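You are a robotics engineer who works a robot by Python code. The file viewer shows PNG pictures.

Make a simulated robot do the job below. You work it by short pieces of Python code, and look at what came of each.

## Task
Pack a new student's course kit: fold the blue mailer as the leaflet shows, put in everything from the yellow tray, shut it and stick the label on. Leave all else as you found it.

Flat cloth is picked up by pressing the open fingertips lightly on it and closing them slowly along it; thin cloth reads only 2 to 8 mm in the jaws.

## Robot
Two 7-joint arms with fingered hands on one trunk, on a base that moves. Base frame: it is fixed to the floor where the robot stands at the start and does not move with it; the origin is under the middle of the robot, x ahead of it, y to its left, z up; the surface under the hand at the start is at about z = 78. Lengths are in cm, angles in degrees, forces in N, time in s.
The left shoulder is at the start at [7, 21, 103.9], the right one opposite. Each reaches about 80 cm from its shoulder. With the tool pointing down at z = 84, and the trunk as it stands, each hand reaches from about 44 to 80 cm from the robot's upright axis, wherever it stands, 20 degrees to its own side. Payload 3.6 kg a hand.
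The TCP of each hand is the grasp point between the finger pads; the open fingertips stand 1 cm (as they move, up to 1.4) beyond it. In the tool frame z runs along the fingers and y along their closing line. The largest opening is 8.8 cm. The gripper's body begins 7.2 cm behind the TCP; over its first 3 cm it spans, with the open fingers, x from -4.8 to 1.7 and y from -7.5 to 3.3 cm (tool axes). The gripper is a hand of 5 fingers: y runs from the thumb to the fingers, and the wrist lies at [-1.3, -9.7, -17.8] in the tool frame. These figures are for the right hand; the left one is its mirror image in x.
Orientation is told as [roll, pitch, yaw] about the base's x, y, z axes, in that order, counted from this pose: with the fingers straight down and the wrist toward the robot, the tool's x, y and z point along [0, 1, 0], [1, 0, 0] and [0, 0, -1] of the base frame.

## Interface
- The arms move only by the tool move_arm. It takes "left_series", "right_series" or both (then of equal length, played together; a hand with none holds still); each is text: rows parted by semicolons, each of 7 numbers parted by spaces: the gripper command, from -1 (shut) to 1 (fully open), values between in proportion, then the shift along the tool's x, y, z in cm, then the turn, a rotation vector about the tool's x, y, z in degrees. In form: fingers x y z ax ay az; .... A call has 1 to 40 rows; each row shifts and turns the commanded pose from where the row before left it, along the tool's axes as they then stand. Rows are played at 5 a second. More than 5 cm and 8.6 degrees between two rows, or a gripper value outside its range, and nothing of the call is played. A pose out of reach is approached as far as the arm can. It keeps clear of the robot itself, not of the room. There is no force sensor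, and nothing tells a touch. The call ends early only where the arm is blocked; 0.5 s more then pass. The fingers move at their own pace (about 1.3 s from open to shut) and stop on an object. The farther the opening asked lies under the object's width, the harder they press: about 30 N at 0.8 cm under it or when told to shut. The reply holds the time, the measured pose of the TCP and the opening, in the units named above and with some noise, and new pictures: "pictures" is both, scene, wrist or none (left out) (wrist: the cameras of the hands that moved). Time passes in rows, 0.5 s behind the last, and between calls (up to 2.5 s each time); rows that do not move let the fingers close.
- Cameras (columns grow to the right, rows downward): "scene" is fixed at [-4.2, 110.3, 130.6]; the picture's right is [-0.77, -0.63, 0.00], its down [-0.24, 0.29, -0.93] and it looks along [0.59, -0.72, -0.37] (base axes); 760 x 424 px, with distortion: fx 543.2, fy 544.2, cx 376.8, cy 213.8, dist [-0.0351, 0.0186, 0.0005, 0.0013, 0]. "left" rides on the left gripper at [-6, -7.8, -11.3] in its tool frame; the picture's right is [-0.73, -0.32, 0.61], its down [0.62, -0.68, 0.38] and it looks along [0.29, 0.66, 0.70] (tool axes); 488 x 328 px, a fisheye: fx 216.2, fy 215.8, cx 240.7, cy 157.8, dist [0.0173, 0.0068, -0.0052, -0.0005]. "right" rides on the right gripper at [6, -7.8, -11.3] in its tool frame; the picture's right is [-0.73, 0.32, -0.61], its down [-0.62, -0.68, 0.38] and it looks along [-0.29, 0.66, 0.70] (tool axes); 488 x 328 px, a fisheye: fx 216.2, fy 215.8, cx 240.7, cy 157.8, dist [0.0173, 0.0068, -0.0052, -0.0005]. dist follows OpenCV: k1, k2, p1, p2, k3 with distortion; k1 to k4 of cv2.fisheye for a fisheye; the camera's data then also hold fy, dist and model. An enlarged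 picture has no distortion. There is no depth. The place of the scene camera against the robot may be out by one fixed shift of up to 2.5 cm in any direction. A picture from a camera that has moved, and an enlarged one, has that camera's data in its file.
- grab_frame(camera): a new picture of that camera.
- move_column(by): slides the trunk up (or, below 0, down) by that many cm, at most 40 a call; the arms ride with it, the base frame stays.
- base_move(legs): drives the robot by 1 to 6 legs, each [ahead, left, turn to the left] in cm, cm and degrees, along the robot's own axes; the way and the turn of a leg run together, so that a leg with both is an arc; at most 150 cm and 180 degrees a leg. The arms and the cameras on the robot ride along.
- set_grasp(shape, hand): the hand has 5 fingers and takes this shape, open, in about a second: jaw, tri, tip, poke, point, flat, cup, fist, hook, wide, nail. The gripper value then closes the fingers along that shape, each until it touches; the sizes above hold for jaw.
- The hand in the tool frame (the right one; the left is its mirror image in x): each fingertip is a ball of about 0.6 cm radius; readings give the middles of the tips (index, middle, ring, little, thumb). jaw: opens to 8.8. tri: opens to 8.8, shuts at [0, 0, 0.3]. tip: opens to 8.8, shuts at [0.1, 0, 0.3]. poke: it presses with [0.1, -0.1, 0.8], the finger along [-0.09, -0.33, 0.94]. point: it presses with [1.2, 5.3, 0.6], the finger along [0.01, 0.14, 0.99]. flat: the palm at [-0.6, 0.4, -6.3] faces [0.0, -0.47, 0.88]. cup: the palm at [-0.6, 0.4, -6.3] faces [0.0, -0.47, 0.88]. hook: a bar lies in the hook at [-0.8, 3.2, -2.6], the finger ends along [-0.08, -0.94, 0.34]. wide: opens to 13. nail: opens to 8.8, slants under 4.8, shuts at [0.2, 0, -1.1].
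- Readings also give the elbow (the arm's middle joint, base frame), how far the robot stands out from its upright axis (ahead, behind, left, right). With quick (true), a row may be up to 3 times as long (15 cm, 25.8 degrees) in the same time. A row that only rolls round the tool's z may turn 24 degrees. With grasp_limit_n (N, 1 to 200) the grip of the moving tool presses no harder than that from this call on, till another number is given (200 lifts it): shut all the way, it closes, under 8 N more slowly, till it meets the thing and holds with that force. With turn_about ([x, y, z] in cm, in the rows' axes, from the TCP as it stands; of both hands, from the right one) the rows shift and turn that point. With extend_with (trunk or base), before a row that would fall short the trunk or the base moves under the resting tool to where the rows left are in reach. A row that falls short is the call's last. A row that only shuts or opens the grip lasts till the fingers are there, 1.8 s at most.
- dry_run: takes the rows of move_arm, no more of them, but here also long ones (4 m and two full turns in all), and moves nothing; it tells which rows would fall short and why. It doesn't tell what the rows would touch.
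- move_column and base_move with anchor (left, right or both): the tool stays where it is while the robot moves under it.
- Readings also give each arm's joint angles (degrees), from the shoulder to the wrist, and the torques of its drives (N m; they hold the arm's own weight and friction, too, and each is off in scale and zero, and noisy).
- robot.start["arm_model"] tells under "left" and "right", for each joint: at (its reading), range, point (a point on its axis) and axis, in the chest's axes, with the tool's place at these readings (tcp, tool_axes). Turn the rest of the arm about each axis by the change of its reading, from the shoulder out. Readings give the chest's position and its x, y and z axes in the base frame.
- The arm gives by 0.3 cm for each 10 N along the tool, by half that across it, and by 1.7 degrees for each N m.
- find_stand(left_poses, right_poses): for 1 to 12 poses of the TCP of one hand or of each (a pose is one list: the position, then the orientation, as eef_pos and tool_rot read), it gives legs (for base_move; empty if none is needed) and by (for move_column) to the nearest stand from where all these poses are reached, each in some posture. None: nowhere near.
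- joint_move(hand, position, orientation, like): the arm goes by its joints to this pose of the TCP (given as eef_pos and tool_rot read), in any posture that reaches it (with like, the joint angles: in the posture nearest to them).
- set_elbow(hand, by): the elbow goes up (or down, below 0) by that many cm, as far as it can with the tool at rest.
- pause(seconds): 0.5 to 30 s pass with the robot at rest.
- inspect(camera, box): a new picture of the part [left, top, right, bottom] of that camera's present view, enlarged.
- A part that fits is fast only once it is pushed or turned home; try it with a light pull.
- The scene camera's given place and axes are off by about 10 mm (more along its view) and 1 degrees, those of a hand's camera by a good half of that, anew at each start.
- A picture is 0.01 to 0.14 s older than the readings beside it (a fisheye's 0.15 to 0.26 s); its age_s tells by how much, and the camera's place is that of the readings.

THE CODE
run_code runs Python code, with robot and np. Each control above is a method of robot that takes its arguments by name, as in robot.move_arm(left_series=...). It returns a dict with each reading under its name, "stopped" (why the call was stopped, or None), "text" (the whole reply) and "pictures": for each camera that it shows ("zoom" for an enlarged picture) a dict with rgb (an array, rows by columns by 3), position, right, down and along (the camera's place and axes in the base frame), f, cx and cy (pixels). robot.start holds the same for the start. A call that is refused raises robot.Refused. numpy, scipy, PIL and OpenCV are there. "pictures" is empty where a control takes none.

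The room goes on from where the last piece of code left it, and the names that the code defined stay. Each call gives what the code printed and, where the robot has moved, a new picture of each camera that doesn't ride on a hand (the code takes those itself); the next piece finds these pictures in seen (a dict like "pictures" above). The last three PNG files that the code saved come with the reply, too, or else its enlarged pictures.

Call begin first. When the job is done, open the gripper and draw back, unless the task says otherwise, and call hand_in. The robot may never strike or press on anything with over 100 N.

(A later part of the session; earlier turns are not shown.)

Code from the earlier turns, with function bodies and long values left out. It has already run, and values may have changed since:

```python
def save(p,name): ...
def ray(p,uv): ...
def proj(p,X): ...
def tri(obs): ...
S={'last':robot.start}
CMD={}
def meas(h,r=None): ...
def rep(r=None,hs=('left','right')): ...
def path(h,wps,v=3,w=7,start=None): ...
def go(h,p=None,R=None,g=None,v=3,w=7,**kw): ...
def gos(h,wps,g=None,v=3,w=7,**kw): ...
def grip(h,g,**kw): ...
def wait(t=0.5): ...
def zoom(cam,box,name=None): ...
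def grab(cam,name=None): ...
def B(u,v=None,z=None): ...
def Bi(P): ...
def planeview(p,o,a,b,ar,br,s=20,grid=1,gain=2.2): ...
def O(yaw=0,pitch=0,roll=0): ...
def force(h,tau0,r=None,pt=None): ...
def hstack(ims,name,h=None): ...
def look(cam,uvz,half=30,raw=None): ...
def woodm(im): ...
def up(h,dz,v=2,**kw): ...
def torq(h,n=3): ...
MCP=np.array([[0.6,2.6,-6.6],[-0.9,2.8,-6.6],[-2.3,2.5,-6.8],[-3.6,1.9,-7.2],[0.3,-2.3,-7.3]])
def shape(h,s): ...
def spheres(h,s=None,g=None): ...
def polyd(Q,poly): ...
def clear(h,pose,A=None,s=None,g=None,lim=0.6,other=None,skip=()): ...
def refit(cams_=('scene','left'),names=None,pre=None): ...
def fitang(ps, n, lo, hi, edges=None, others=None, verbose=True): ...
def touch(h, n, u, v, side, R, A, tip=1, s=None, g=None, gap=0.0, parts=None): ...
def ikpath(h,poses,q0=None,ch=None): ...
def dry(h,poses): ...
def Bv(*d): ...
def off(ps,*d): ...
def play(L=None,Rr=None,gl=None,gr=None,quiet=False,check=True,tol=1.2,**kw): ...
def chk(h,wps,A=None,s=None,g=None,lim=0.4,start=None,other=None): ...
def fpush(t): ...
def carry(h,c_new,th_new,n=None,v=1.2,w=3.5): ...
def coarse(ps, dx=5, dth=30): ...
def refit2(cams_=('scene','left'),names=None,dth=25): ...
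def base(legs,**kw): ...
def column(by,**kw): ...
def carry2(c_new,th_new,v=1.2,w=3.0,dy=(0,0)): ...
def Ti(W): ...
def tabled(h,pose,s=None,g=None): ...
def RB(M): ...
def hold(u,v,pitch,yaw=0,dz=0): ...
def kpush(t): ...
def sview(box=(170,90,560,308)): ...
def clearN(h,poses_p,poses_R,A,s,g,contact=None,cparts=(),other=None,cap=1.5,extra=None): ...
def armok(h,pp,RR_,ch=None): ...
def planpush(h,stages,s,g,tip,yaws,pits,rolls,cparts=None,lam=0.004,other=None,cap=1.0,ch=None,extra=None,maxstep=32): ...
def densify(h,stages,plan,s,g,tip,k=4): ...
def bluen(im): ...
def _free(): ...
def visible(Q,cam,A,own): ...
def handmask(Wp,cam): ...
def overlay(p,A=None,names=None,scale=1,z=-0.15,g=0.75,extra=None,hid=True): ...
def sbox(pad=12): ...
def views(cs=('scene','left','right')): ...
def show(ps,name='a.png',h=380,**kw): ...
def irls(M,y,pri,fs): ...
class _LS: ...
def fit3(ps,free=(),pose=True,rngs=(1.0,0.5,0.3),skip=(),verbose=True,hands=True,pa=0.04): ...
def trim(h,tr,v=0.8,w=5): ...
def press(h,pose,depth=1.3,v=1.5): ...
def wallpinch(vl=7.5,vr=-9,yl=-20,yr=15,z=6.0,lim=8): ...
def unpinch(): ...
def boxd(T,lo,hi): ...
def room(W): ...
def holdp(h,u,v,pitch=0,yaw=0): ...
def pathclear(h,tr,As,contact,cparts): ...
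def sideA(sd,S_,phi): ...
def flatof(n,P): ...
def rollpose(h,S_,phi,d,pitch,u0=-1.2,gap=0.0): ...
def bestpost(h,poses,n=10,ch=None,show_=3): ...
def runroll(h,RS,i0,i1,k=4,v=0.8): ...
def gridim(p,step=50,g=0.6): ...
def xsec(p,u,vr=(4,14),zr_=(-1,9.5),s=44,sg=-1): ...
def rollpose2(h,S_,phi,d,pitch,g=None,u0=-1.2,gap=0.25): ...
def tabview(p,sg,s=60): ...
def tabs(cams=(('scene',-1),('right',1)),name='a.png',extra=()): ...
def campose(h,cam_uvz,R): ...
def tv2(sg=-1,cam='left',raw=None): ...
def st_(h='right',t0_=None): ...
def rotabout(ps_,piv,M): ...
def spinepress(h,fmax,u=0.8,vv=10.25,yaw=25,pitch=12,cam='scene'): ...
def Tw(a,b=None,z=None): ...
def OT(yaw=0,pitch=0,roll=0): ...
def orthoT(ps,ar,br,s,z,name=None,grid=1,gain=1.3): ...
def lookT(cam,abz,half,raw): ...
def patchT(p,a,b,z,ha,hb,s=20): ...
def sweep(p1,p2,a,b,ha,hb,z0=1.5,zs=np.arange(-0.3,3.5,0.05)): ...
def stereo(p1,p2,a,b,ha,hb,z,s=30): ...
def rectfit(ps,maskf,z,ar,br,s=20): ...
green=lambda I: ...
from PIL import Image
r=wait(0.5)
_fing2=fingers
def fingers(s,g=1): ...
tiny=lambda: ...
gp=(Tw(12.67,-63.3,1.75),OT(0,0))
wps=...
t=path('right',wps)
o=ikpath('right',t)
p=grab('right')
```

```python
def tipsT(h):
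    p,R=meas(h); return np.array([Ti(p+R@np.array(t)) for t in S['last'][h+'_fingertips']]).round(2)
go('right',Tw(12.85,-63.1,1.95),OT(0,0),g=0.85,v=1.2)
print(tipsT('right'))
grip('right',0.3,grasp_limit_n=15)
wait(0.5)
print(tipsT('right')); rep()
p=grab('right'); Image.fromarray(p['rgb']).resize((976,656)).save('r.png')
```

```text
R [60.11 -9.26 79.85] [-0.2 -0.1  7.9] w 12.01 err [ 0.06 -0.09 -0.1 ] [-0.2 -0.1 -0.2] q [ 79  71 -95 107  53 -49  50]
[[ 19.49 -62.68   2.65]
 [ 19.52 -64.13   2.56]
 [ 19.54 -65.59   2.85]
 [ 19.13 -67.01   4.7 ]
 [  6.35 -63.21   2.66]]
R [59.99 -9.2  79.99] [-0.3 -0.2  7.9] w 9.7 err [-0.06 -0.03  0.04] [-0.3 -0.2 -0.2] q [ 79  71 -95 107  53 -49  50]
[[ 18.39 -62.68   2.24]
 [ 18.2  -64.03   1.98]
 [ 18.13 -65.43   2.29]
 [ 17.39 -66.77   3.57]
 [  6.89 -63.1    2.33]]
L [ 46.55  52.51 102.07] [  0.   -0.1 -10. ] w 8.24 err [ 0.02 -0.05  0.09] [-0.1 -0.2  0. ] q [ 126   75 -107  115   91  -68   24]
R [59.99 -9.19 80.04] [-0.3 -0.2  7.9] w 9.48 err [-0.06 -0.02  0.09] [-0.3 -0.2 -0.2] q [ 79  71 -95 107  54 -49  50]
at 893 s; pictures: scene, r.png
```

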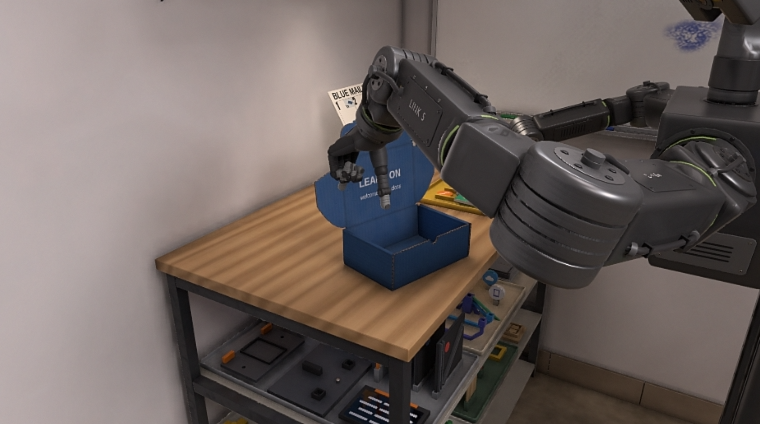

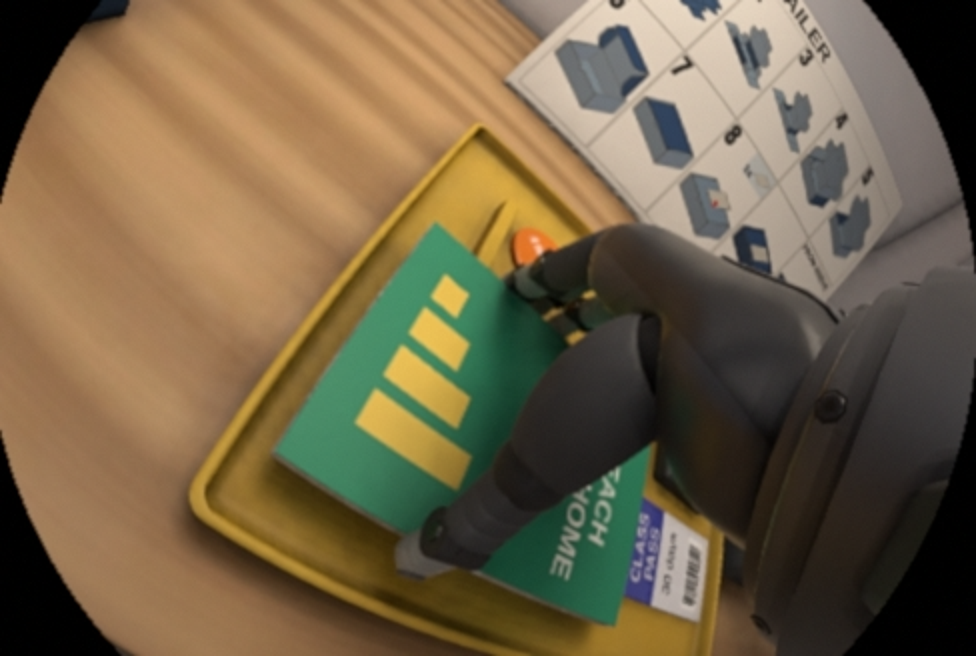

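```python
p0=grab('right')
up('right',1.5,v=0.5); wait(0.5); print(tipsT('right'))
p=grab('right')
hstack([p0['rgb'],p['rgb']],'r.png',h=500)
```

```text
[[ 17.53 -62.54   3.11]
 [ 17.51 -63.94   2.98]
 [ 17.45 -65.38   3.39]
 [ 17.34 -66.68   4.89]
 [  7.95 -62.96   3.26]]
at 895 s; pictures: scene, r.png
```

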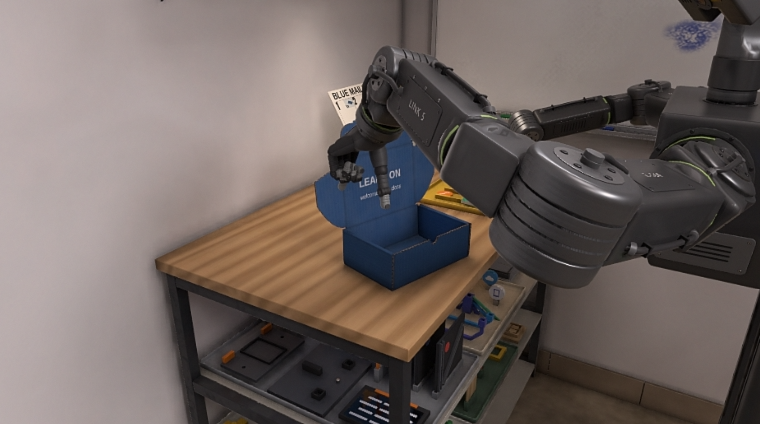

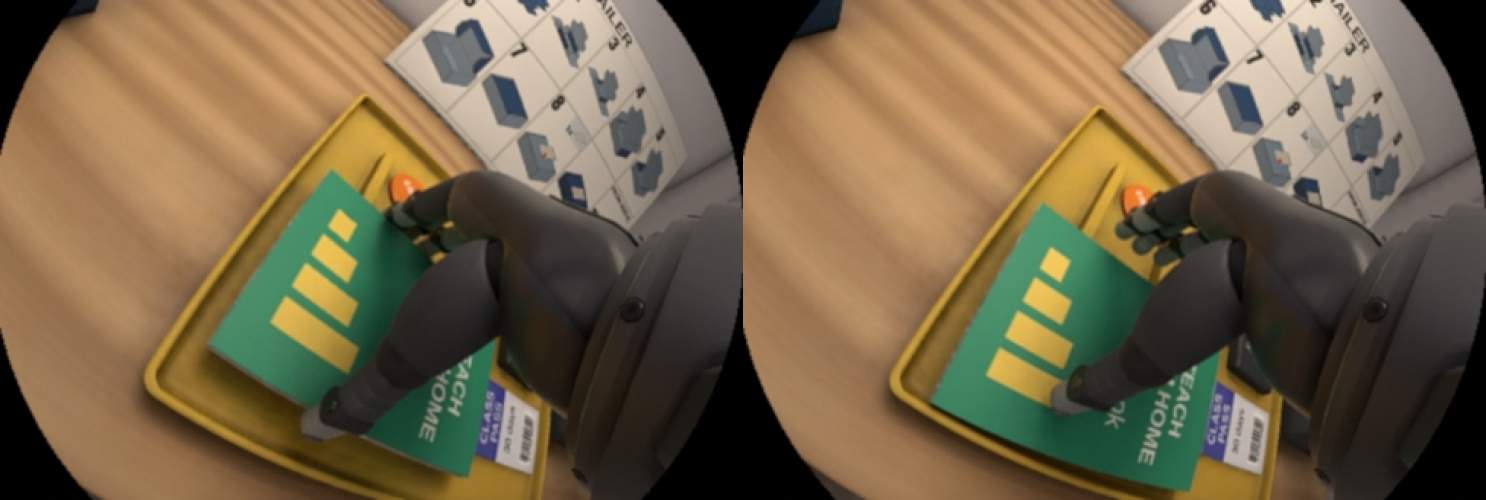

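```python
go('right',Tw(12.85,-63.1,7),OT(0,0),quiet=True)
grip('right',1.0,quiet=True); wait(0.5)
p=grab('right'); V3=p
Image.fromarray(p['rgb']).resize((976,656)).save('r.png')
I=orthoT([p],(2,28),(-76,-54),30,2.46,'o.png')
z=lookT('right',(8,-58,2),35,p); save(z,'z.png')
```

```text
at 898 s; pictures: scene, r.png, o.png, z.png
```

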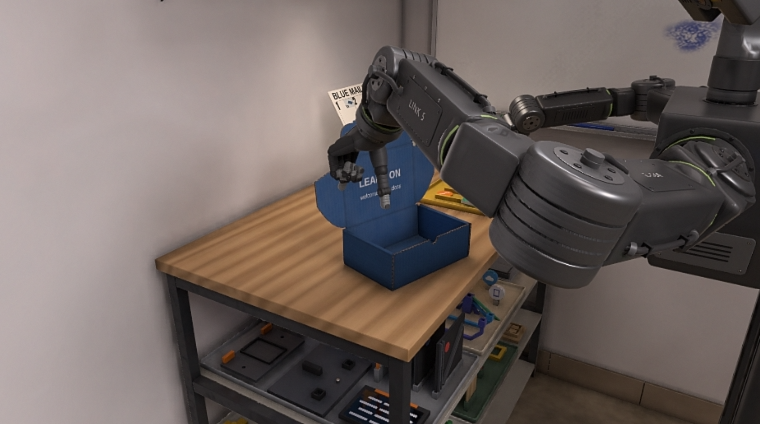

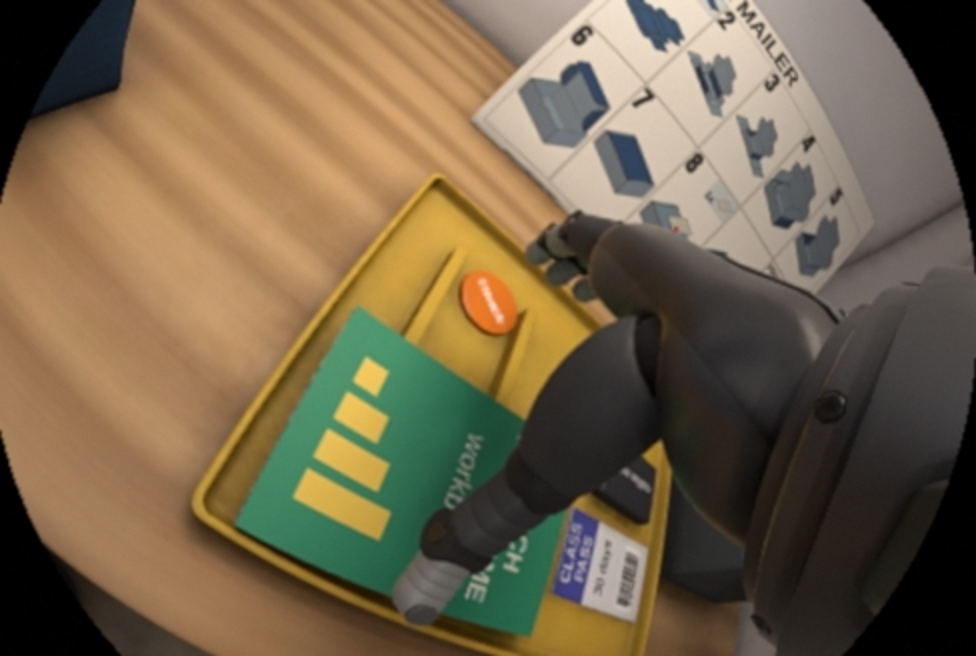

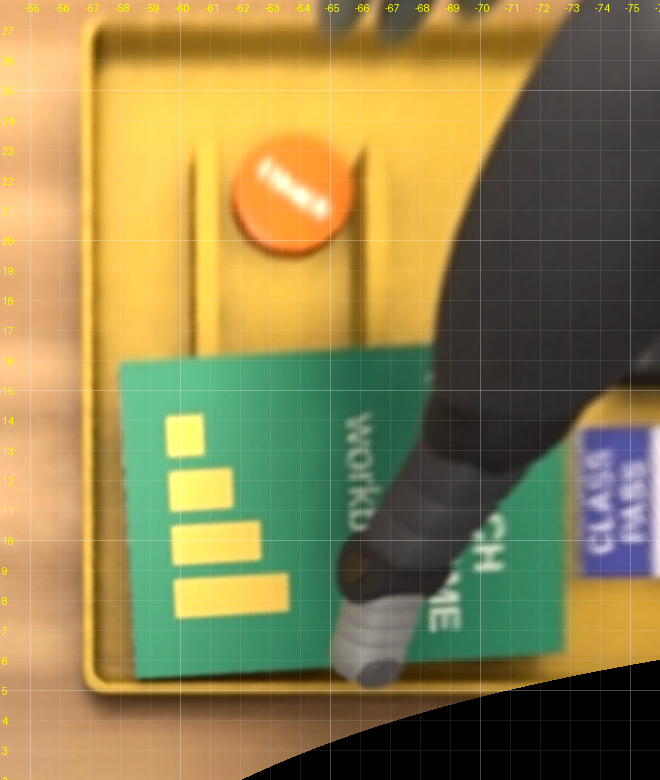

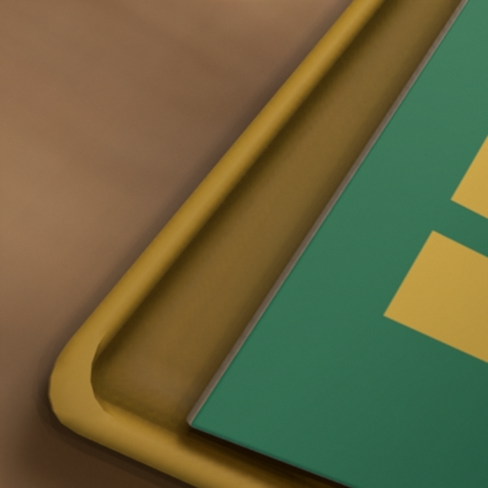

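```python
gos('right',[(Tw(10,-63,14),OT(0,0)),(np.array([50,16,98.]),O(12,0))],g=0.66,quiet=True)
gos('left',[(np.array([48,44,102.]),O(-10,0))],quiet=True)
wait(0.5)
p=grab('left'); Image.fromarray(p['rgb']).resize((976,656)).save('l.png')
rep(); print(S['last']['right_fingertips'])
```

```text
L [ 48.02  43.99 102.23] [  0.   -0.2 -19.7] w 8.24 err [ 0.02 -0.01  0.23] [-0.1 -0.2  0.2] q [ 124   64 -106  117   93  -63   27]
R [49.89 16.09 98.16] [-0.1  0.1  2. ] w 10.79 err [-0.11  0.09  0.16] [-0.1  0.1 -0.1] q [ 131   30 -117  122   80  -70   98]
[[0.55, 5.86, -0.38], [-0.95, 6.04, -0.23], [-2.31, 6.05, -0.56], [-3.59, 5.73, -2.33], [-0.08, -5.97, -0.42]]
at 904 s; pictures: scene, l.png
```

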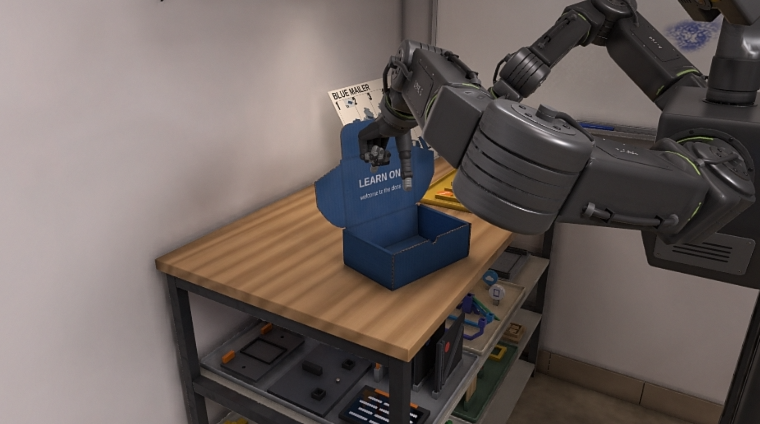

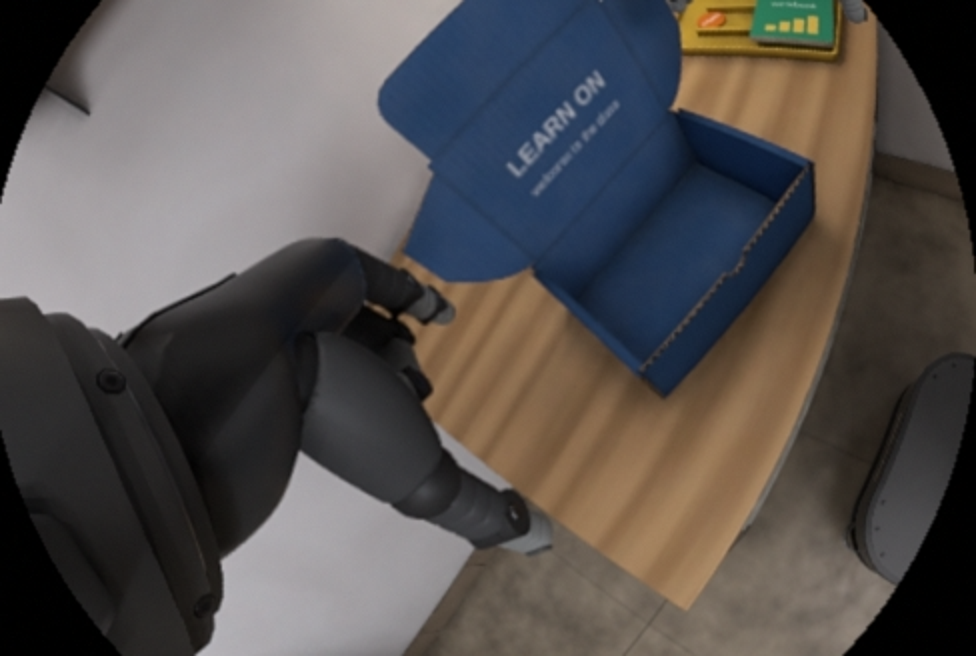

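```python
go('right',np.array([50,16,93.]),O(12,0),quiet=True)
go('left',np.array([47,42,100.]),O(-15,0,-20),quiet=True)
wait(0.5)
p=grab('left'); Image.fromarray(p['rgb']).resize((976,656)).save('l.png')
P,R=meas('right')
z=look('left',Bi(P+R@np.array([0,0,-3])),45,p)
planeview(z,P,R[:,1],R[:,2],(-10,10),(-10,3),s=40,gain=1.6).save('z.png')
```

```text
at 907 s; pictures: scene, l.png, z.png
```

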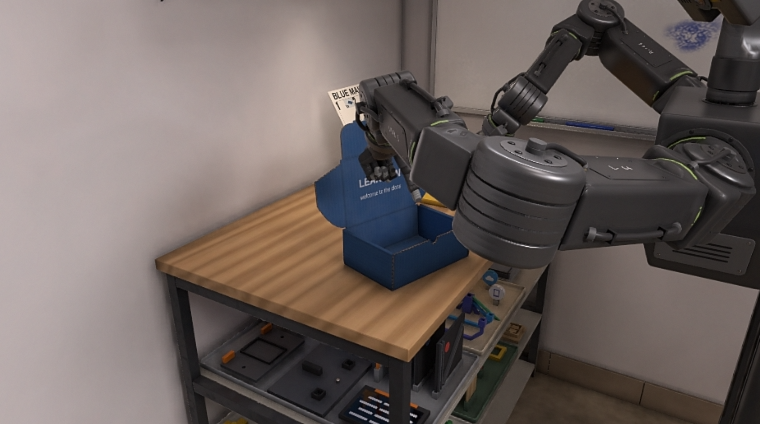

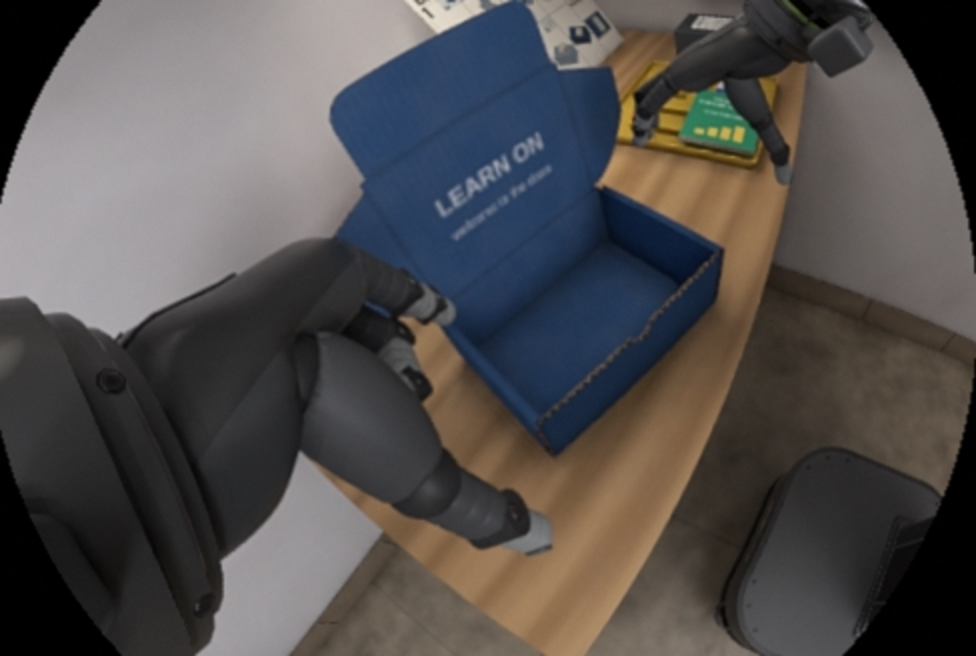

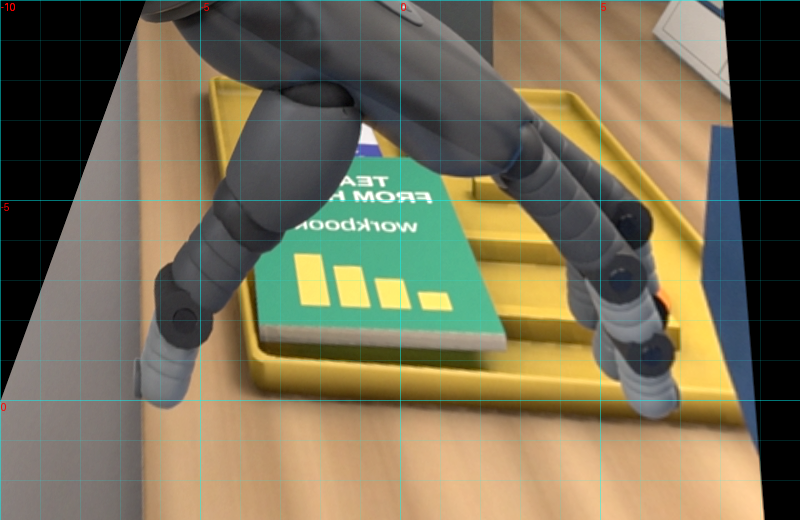

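```python
zL=lookT('left',(11,-58,1.5),26,p)
save(zL,'z.png')
Image.fromarray(zL['rgb']).resize((976,976),Image.BICUBIC).save('z2.png')
```

```text
at 907 s; pictures: z.png, z2.png
```

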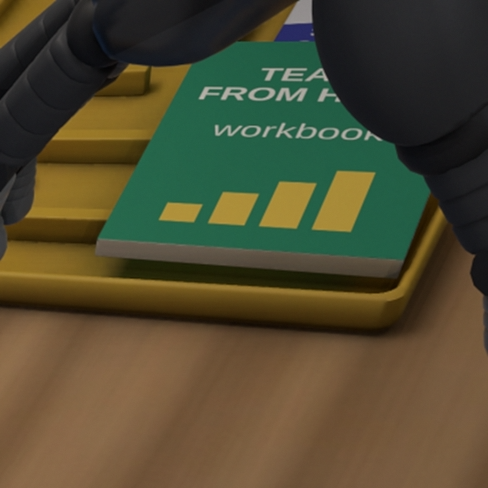

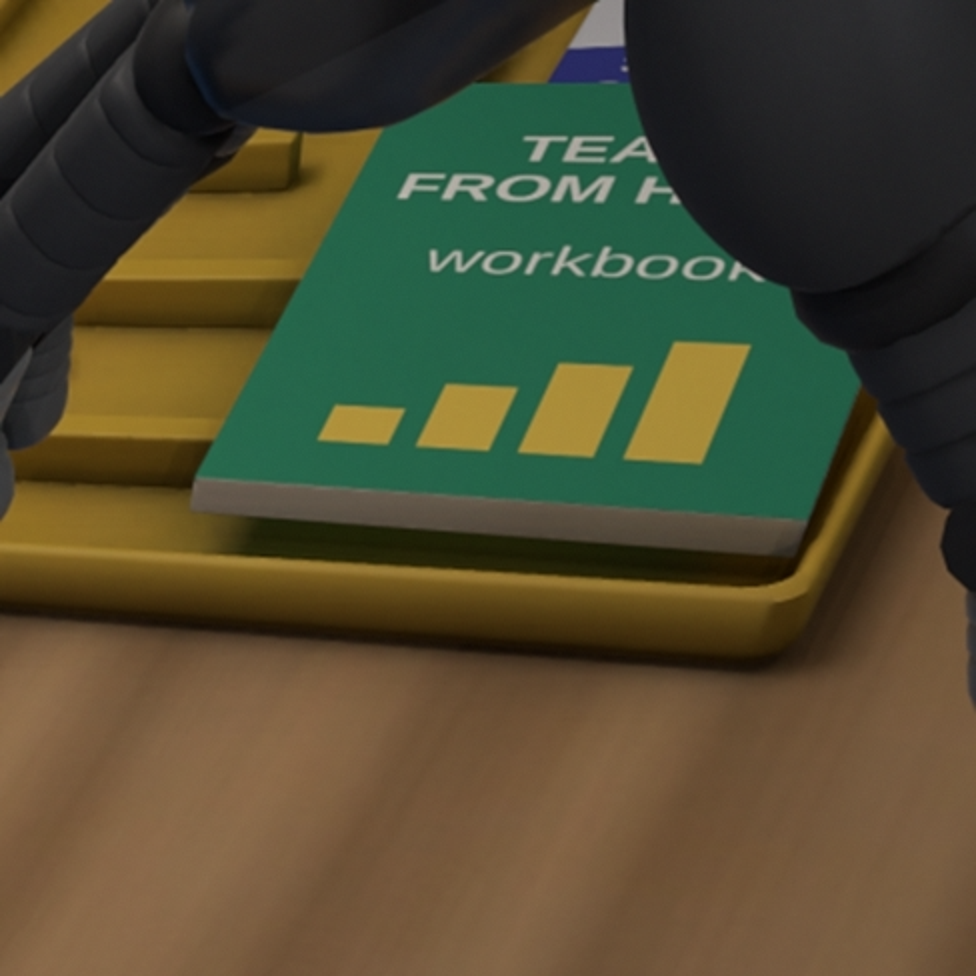

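```python
for nm,uvL,ab in (('far top',(198,477),(16.0,-58.0)),('near top',(808,520),(5.4,-58.55))):
    uvR=proj(V3,Tw(ab[0],ab[1],2.46))[0]
    X,res=tri([(zL,np.array([uvL])/2),(V3,np.array([uvR]))]); print(nm,Ti(X),res)
# vertical plane b=const
def onb(p,uv,b):
    d=ray(p,np.array([uv]))[0]; o=np.array(p['position']); o2=Ti(o); d2=Ti(o+d)-o2; return o2+d2*(b-o2[1])/d2[1]
for nm,uv,b in (('ft',(198,477),-58.0),('fb',(192,511),-58.0),('nt',(808,520),-58.55),('nb',(796,556),-58.55),('rimtop',(400,570),-56.8),('rimbot',(400,636),-56.8),('rib top',(100,438),-61.0),('rib bot',(100,484),-61.0)):
    print(nm,onb(zL,np.array(uv)/2,b))
tiny()
```

```text
far top [ 15.59 -57.95   2.88] [0.11 0.11]
near top [  5.29 -58.6    2.07] [0.12 0.12]
ft [ 15.52 -58.     2.78]
fb [ 15.58 -58.     2.03]
nt [  5.16 -58.55   2.12]
nb [  5.19 -58.55   1.39]
rimtop [ 11.3  -56.8    1.82]
rimbot [ 11.12 -56.8    0.39]
rib top [ 18.54 -61.     1.63]
rib bot [ 18.49 -61.     0.56]
at 907 s; pictures: t.png
```

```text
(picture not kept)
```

```python
for uv in ((10,548),(400,570),(740,591),(10,615),(740,655)): print(uv,onb(zL,np.array(uv)/2,-56.8))
go('right',Tw(10,-63,14),OT(0,0),quiet=True)
shape('right','jaw')
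go('right',Tw(13.0,-63.6,5),OT(0,0),g=-1,quiet=True,grasp_limit_n=10)
wait(1); print(tipsT('right'))
# left camera closer to the tray
go('left',np.array([47,36,99.]),O(-15,0,-25),quiet=True)
wait(0.5); p=grab('left'); zL=lookT('left',(12,-62,2),32,p)
planeview(zL,Tw(0,-58.2,0),Tw(1,0,0)-Tw(0,0,0),np.array([0,0,-1.]),(2,24),(-8,2),s=40,gain=1.6).save('z.png')
```

```text
(10, 548) [ 18.77 -56.8    1.78]
(400, 570) [ 11.3  -56.8    1.82]
(740, 591) [  5.69 -56.8    1.82]
(10, 615) [ 18.74 -56.8    0.19]
(740, 655) [  5.43 -56.8    0.52]
[[ 14.18 -63.08   4.52]
 [ 14.32 -64.39   4.45]
 [ 14.6  -65.85   4.78]
 [ 14.44 -67.01   5.77]
 [ 11.14 -63.51   4.68]]
at 915 s; pictures: scene, z.png
```

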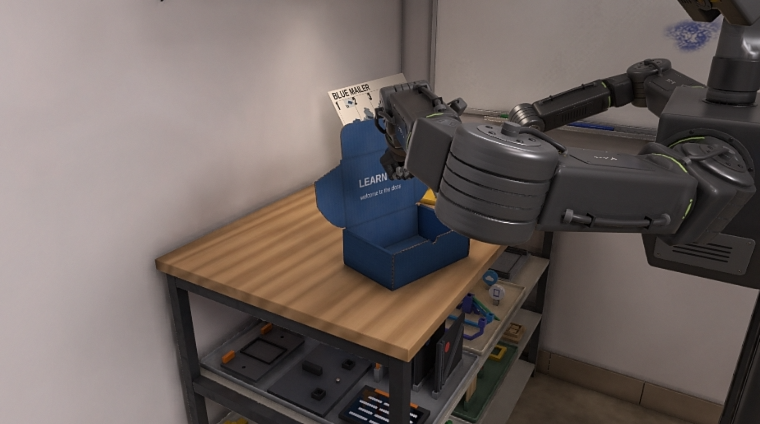

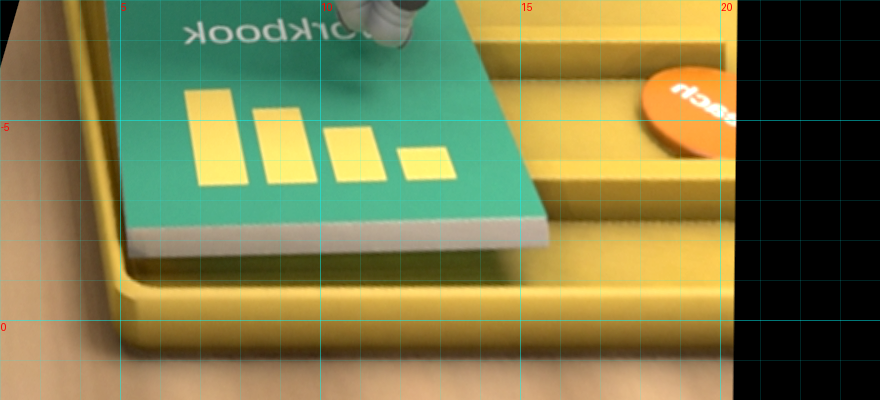

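```python
go('right',Tw(13.0,-63.6,4.2),OT(0,0),g=-1,quiet=True); wait(1); print(tipsT('right'))
tau=torq('right',2); ims=[]
for zz in (3.7,3.45,3.2,3.0):
    go('right',Tw(13.0,-63.6,zz),quiet=True,v=0.3); wait(0.5)
    F=force('right',tau); print(zz,Ti(meas('right')[0]),F.round(1),tipsT('right')[:,2])
    zL=lookT('left',(12,-62,2),32,p)
    ims.append(np.array(planeview(zL,Tw(0,-58.2,0),Tw(1,0,0)-Tw(0,0,0),np.array([0,0,-1.]),(3,19),(-10,1),s=24,gain=1.6)))
    if F[2]>2.5: break
hstack(ims,'z.png')
```

```text
[[ 13.13 -63.13   3.86]
 [ 13.11 -64.54   3.8 ]
 [ 13.13 -65.99   3.97]
 [ 13.46 -67.3    5.19]
 [ 12.67 -63.76   3.9 ]]
3.7 [ 12.89 -63.62   3.59] [ 0.2  0.2 -0.4] [3.32 3.26 3.43 4.65 3.36]
3.45 [ 12.97 -63.46   3.43] [ 0.3 -0.1  2.3] [3.16 3.11 3.27 4.49 3.19]
3.2 [ 12.96 -63.43   3.41] [ 1.  -0.8  7.9] [3.14 3.09 3.25 4.48 3.15]
at 921 s; pictures: scene, z.png
```

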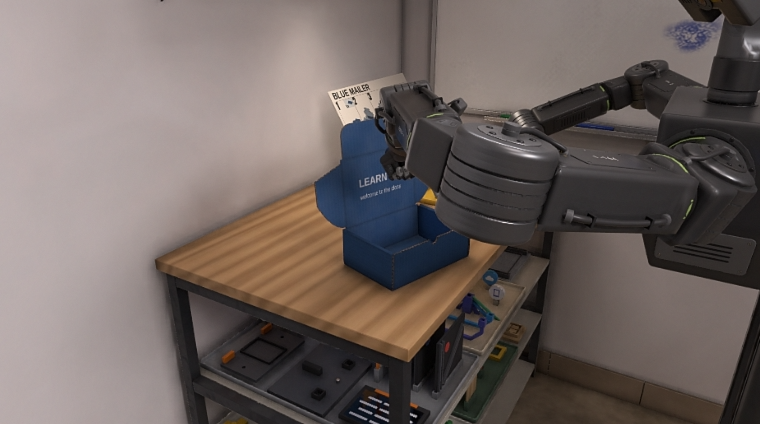

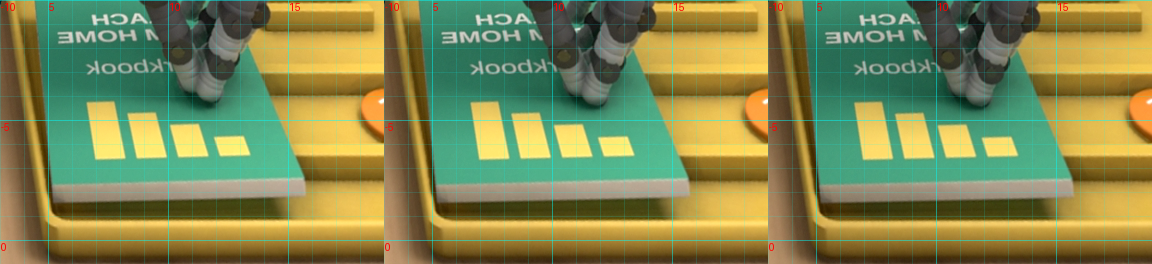

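```python
go('right',Tw(13.0,-63.6,3.40),quiet=True,v=0.3)
go('right',Tw(15.5,-63.6,3.40),quiet=True,v=0.3); wait(0.5)
F=force('right',tau); print(Ti(meas('right')[0]),F.round(1))
zL=lookT('left',(12,-62,2),32,p)
planeview(zL,Tw(0,-58.2,0),Tw(1,0,0)-Tw(0,0,0),np.array([0,0,-1.]),(2,24),(-10,2),s=36,gain=1.6).save('z.png')
go('right',Tw(14.5,-63.6,6.5),quiet=True,v=1); wait(0.5)
pr=grab('right'); I=orthoT([pr],(2,28),(-76,-54),30,2.48,'o.png')
```

```text
[ 15.47 -63.44   3.46] [-0.5  1.1  1.2]
at 926 s; pictures: scene, z.png, o.png
```

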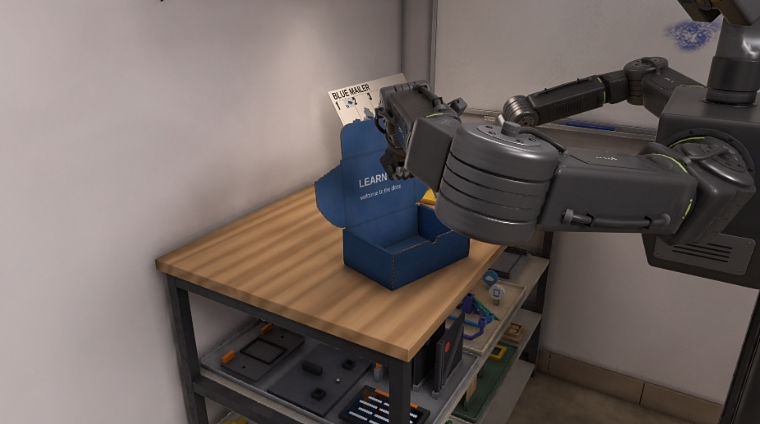

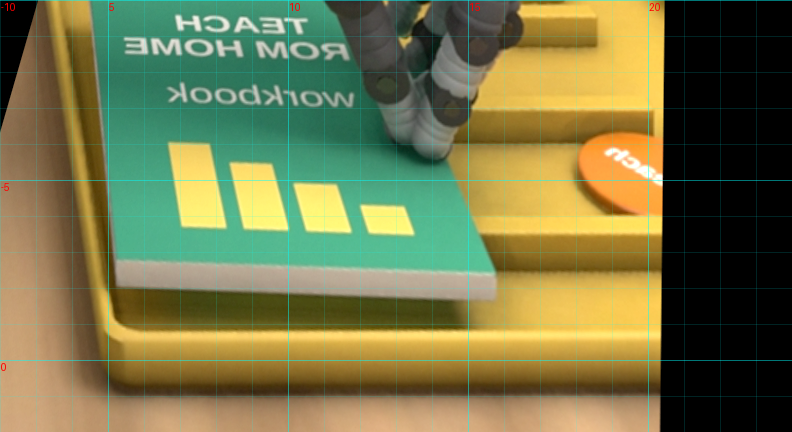

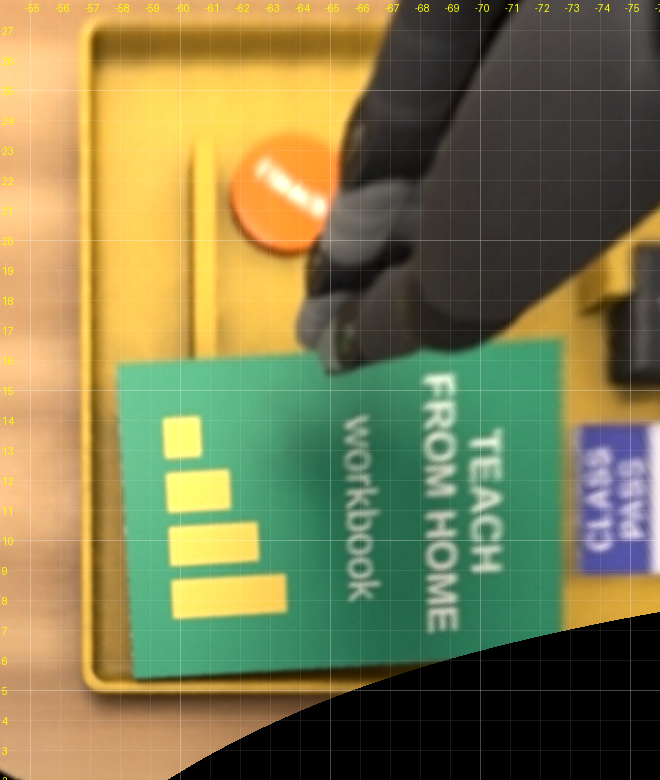

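```python
go('right',Tw(12,-65,9),quiet=True)
shape('right','wide')
R=OT(0,-3); TH=np.array([-0.05,-6.6,-0.8])
def atT(off,abz,R): return Tw(*abz)-R@np.array(off)
go('right',atT(TH,(4.9,-65.0,3.4),R),R,g=0.85,quiet=True,grasp_limit_n=15); wait(0.5); print(tipsT('right'))
tau=torq('right',2)
for zz in (2.7,2.45,2.3):
    go('right',atT(TH,(4.9,-65.0,zz),R),quiet=True,v=0.4); wait(0.5)
    F=force('right',tau); print(zz,F.round(1),tipsT('right')[4])
    if F[2]>2: break
zL=lookT('left',(10,-62,2),32,p)
planeview(zL,Tw(0,-65,0),Tw(1,0,0)-Tw(0,0,0),np.array([0,0,-1.]),(0,22),(-6,7),s=36,gain=1.6).save('z.png')
pr=grab('right'); zR=lookT('right',(5.5,-65,2),35,pr); save(zR,'r.png')
```

```text
[[ 17.85 -64.11   4.17]
 [ 17.97 -65.58   3.97]
 [ 17.99 -66.92   4.47]
 [ 17.53 -68.33   6.08]
 [  4.75 -64.67   3.54]]
2.7 [ 1.2  0.2 -1.2] [  4.88 -64.99   2.63]
2.45 [ 0.8  0.3 -0.7] [  4.89 -64.87   2.62]
2.3 [ 0.1  0.1 -0.1] [  4.84 -64.9    2.33]
at 934 s; pictures: scene, z.png, r.png
```

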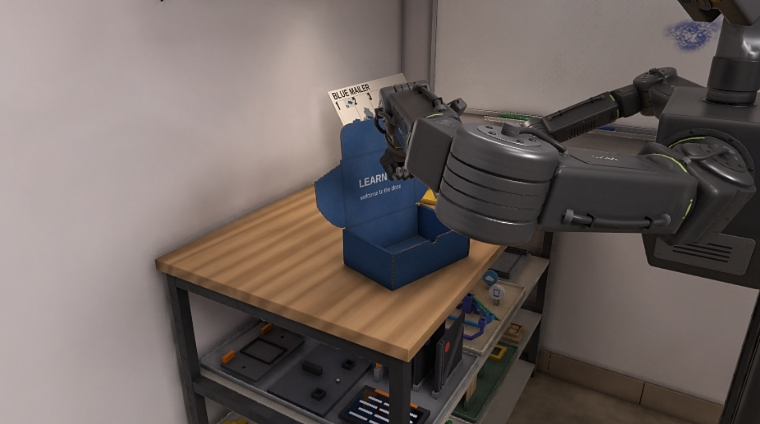

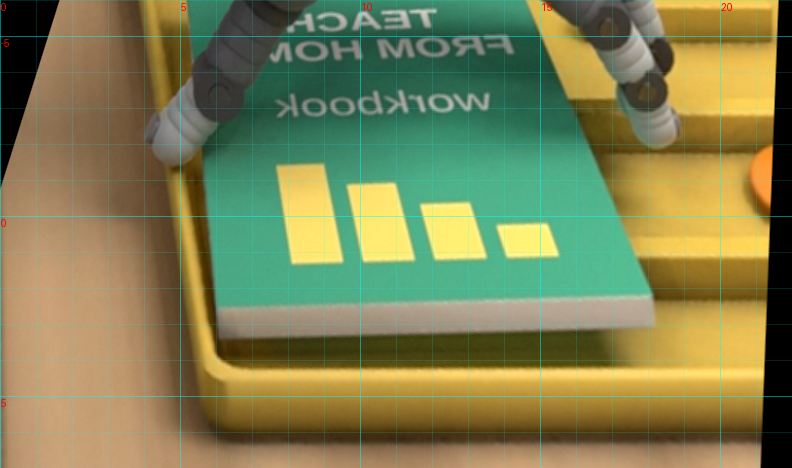

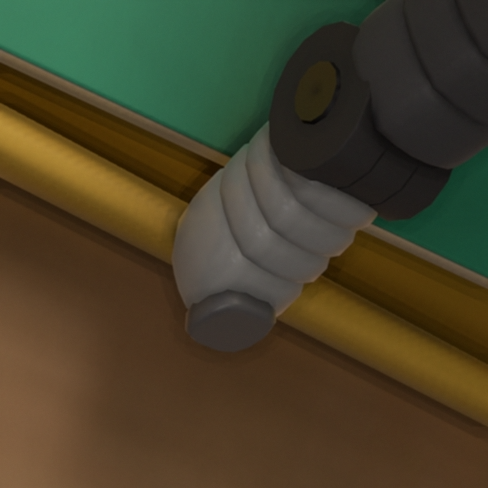

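```python
R=OT(0,-9); TH2=np.array([-0.08,-5.97,-0.42])
go('right',atT(TH,(4.7,-65.1,3.6),R),R,quiet=True)
go('right',atT(TH2,(4.7,-65.1,3.4),R),R,g=0.66,quiet=True); wait(1)
go('right',atT(TH2,(4.8,-65.1,2.22),R),R,quiet=True,v=0.5); wait(0.5); print(tipsT('right'))
gos('right',[(atT(TH2,(5.9,-65.1,2.2),R),R),(atT(TH2,(6.6,-65.1,1.95),R),R),(atT(TH2,(8.3,-65.1,1.95),R),R)],v=0.3,quiet=True); wait(0.5); print(tipsT('right'))
zL=lookT('left',(12,-62,2),32,p)
planeview(zL,Tw(0,-58.2,0),Tw(1,0,0)-Tw(0,0,0),np.array([0,0,-1.]),(2,24),(-10,2),s=36,gain=1.6).save('z.png')
gos('right',[(atT(TH2,(7.9,-65.1,2.1),R),R),(atT(TH2,(7.9,-65.1,5),R),R),(Tw(14,-63.7,6),OT())],v=1.2,quiet=True); wait(0.5)
pr=grab('right'); I=orthoT([pr],(2,28),(-76,-54),30,2.48,'o.png')
```

```text
[[ 16.59 -64.43   4.02]
 [ 16.56 -65.78   4.09]
 [ 16.52 -67.2    4.38]
 [ 15.96 -68.51   5.87]
 [  4.68 -64.88   2.2 ]]
[[ 20.09 -64.26   3.84]
 [ 20.06 -65.62   3.91]
 [ 20.01 -67.03   4.2 ]
 [ 19.44 -68.34   5.69]
 [  8.26 -64.81   2.13]]
at 944 s; pictures: scene, z.png, o.png
```

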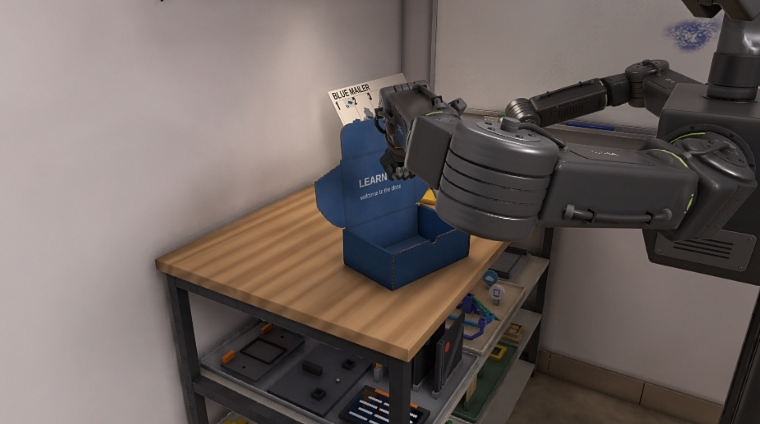

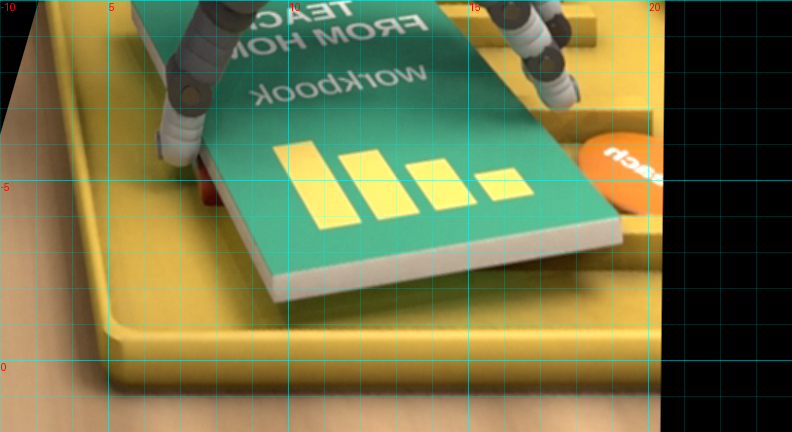

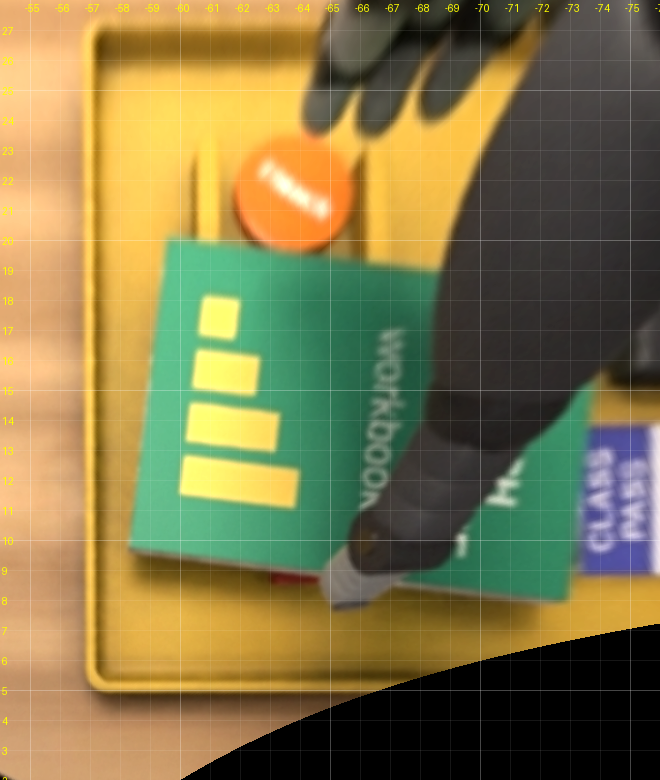

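```python
R=OT(-2,0)
go('right',Tw(14.3,-63.7,4.5),R,g=0.84,quiet=True); wait(0.5)
go('right',Tw(14.3,-63.7,1.55),R,quiet=True,v=0.7); wait(0.5); print(tipsT('right'))
grip('right',0.3,grasp_limit_n=15,quiet=True); wait(1)
print(tipsT('right')); rep(hs=('right',))
p0=grab('right')
up('right',1.2,v=0.4); wait(1); print(tipsT('right'))
p1=grab('right')
hstack([p0['rgb'],p1['rgb']],'r.png',h=500)
zL=lookT('left',(12,-62,2),36,p); save(zL,'z.png')
```

```text
[[ 20.78 -63.33   2.27]
 [ 20.77 -64.74   2.31]
 [ 20.7  -66.08   2.54]
 [ 20.26 -67.45   4.35]
 [  7.53 -63.33   2.39]]
[[ 19.81 -63.3    1.87]
 [ 19.62 -64.74   1.72]
 [ 19.49 -66.14   1.88]
 [ 18.74 -67.41   3.42]
 [  8.31 -63.33   1.95]]
R [61.42 -9.47 79.72] [ 0.1 -0.2  6.1] w 9.81 err [-0.15  0.09  0.17] [ 0.1 -0.2  0. ] q [  97   67 -118  103   55  -42   57]
[[ 19.97 -63.22   2.8 ]
 [ 19.75 -64.71   2.6 ]
 [ 19.62 -66.01   2.86]
 [ 18.81 -67.34   4.31]
 [  8.38 -63.29   2.9 ]]
at 952 s; pictures: scene, r.png, z.png
```

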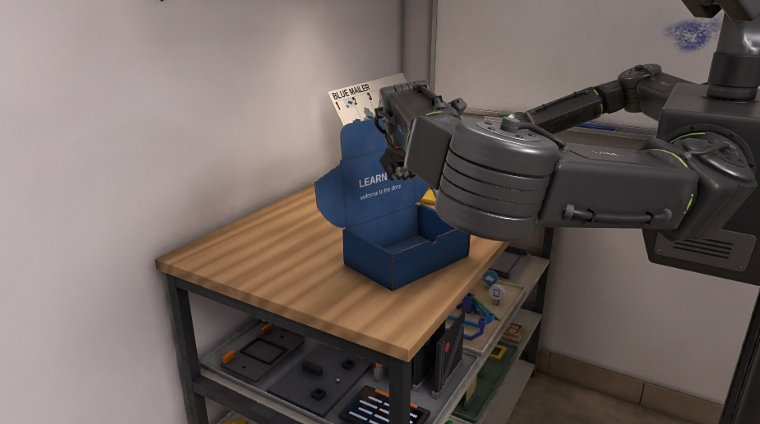

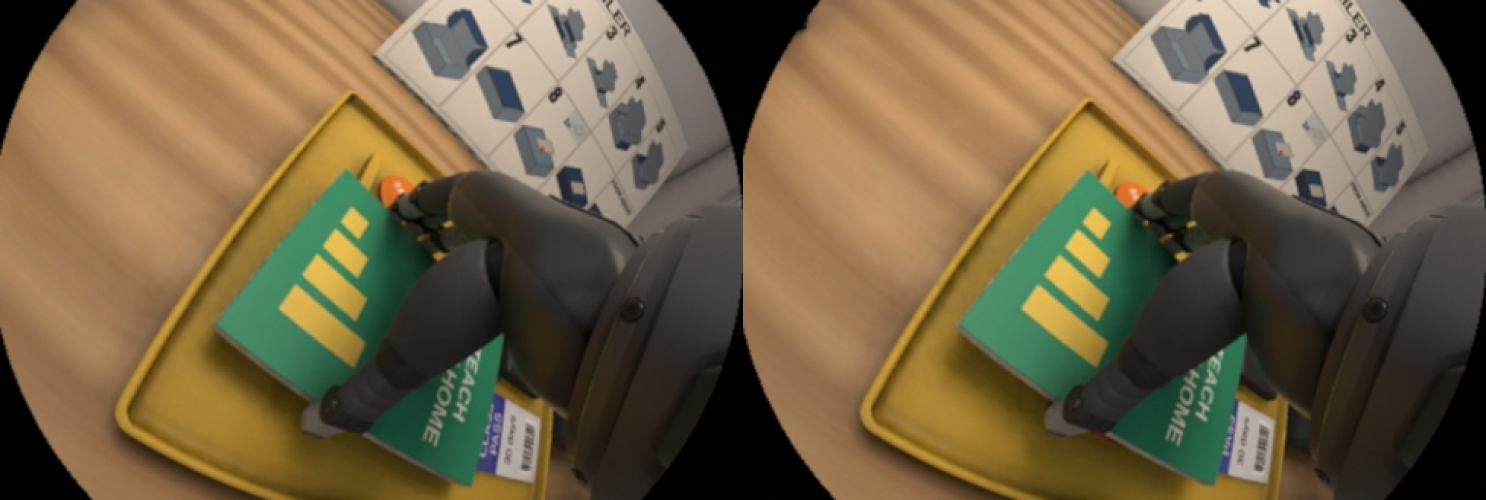

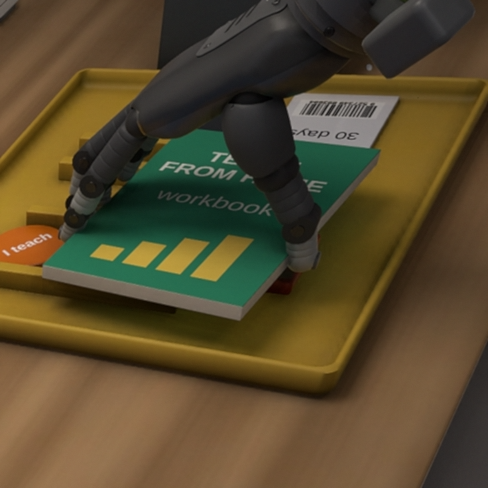

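```python
za=zoom('right',[120,170,260,310])
go('left',np.array([47,50,101.]),O(-10,0,-8),quiet=True)
wait(2)
zb=zoom('right',[120,170,260,310]); print(tipsT('right'))
hstack([za['rgb'],zb['rgb']],'r.png')
pl=grab('left'); zl=look('left',(0,0,3),75,pl)
show([pl,zl],'a.png',h=480)
```

```text
[[ 19.98 -63.2    2.8 ]
 [ 19.74 -64.61   2.57]
 [ 19.62 -66.     2.87]
 [ 18.82 -67.32   4.31]
 [  8.43 -63.33   2.93]]
at 955 s; pictures: scene, r.png, a.png
```

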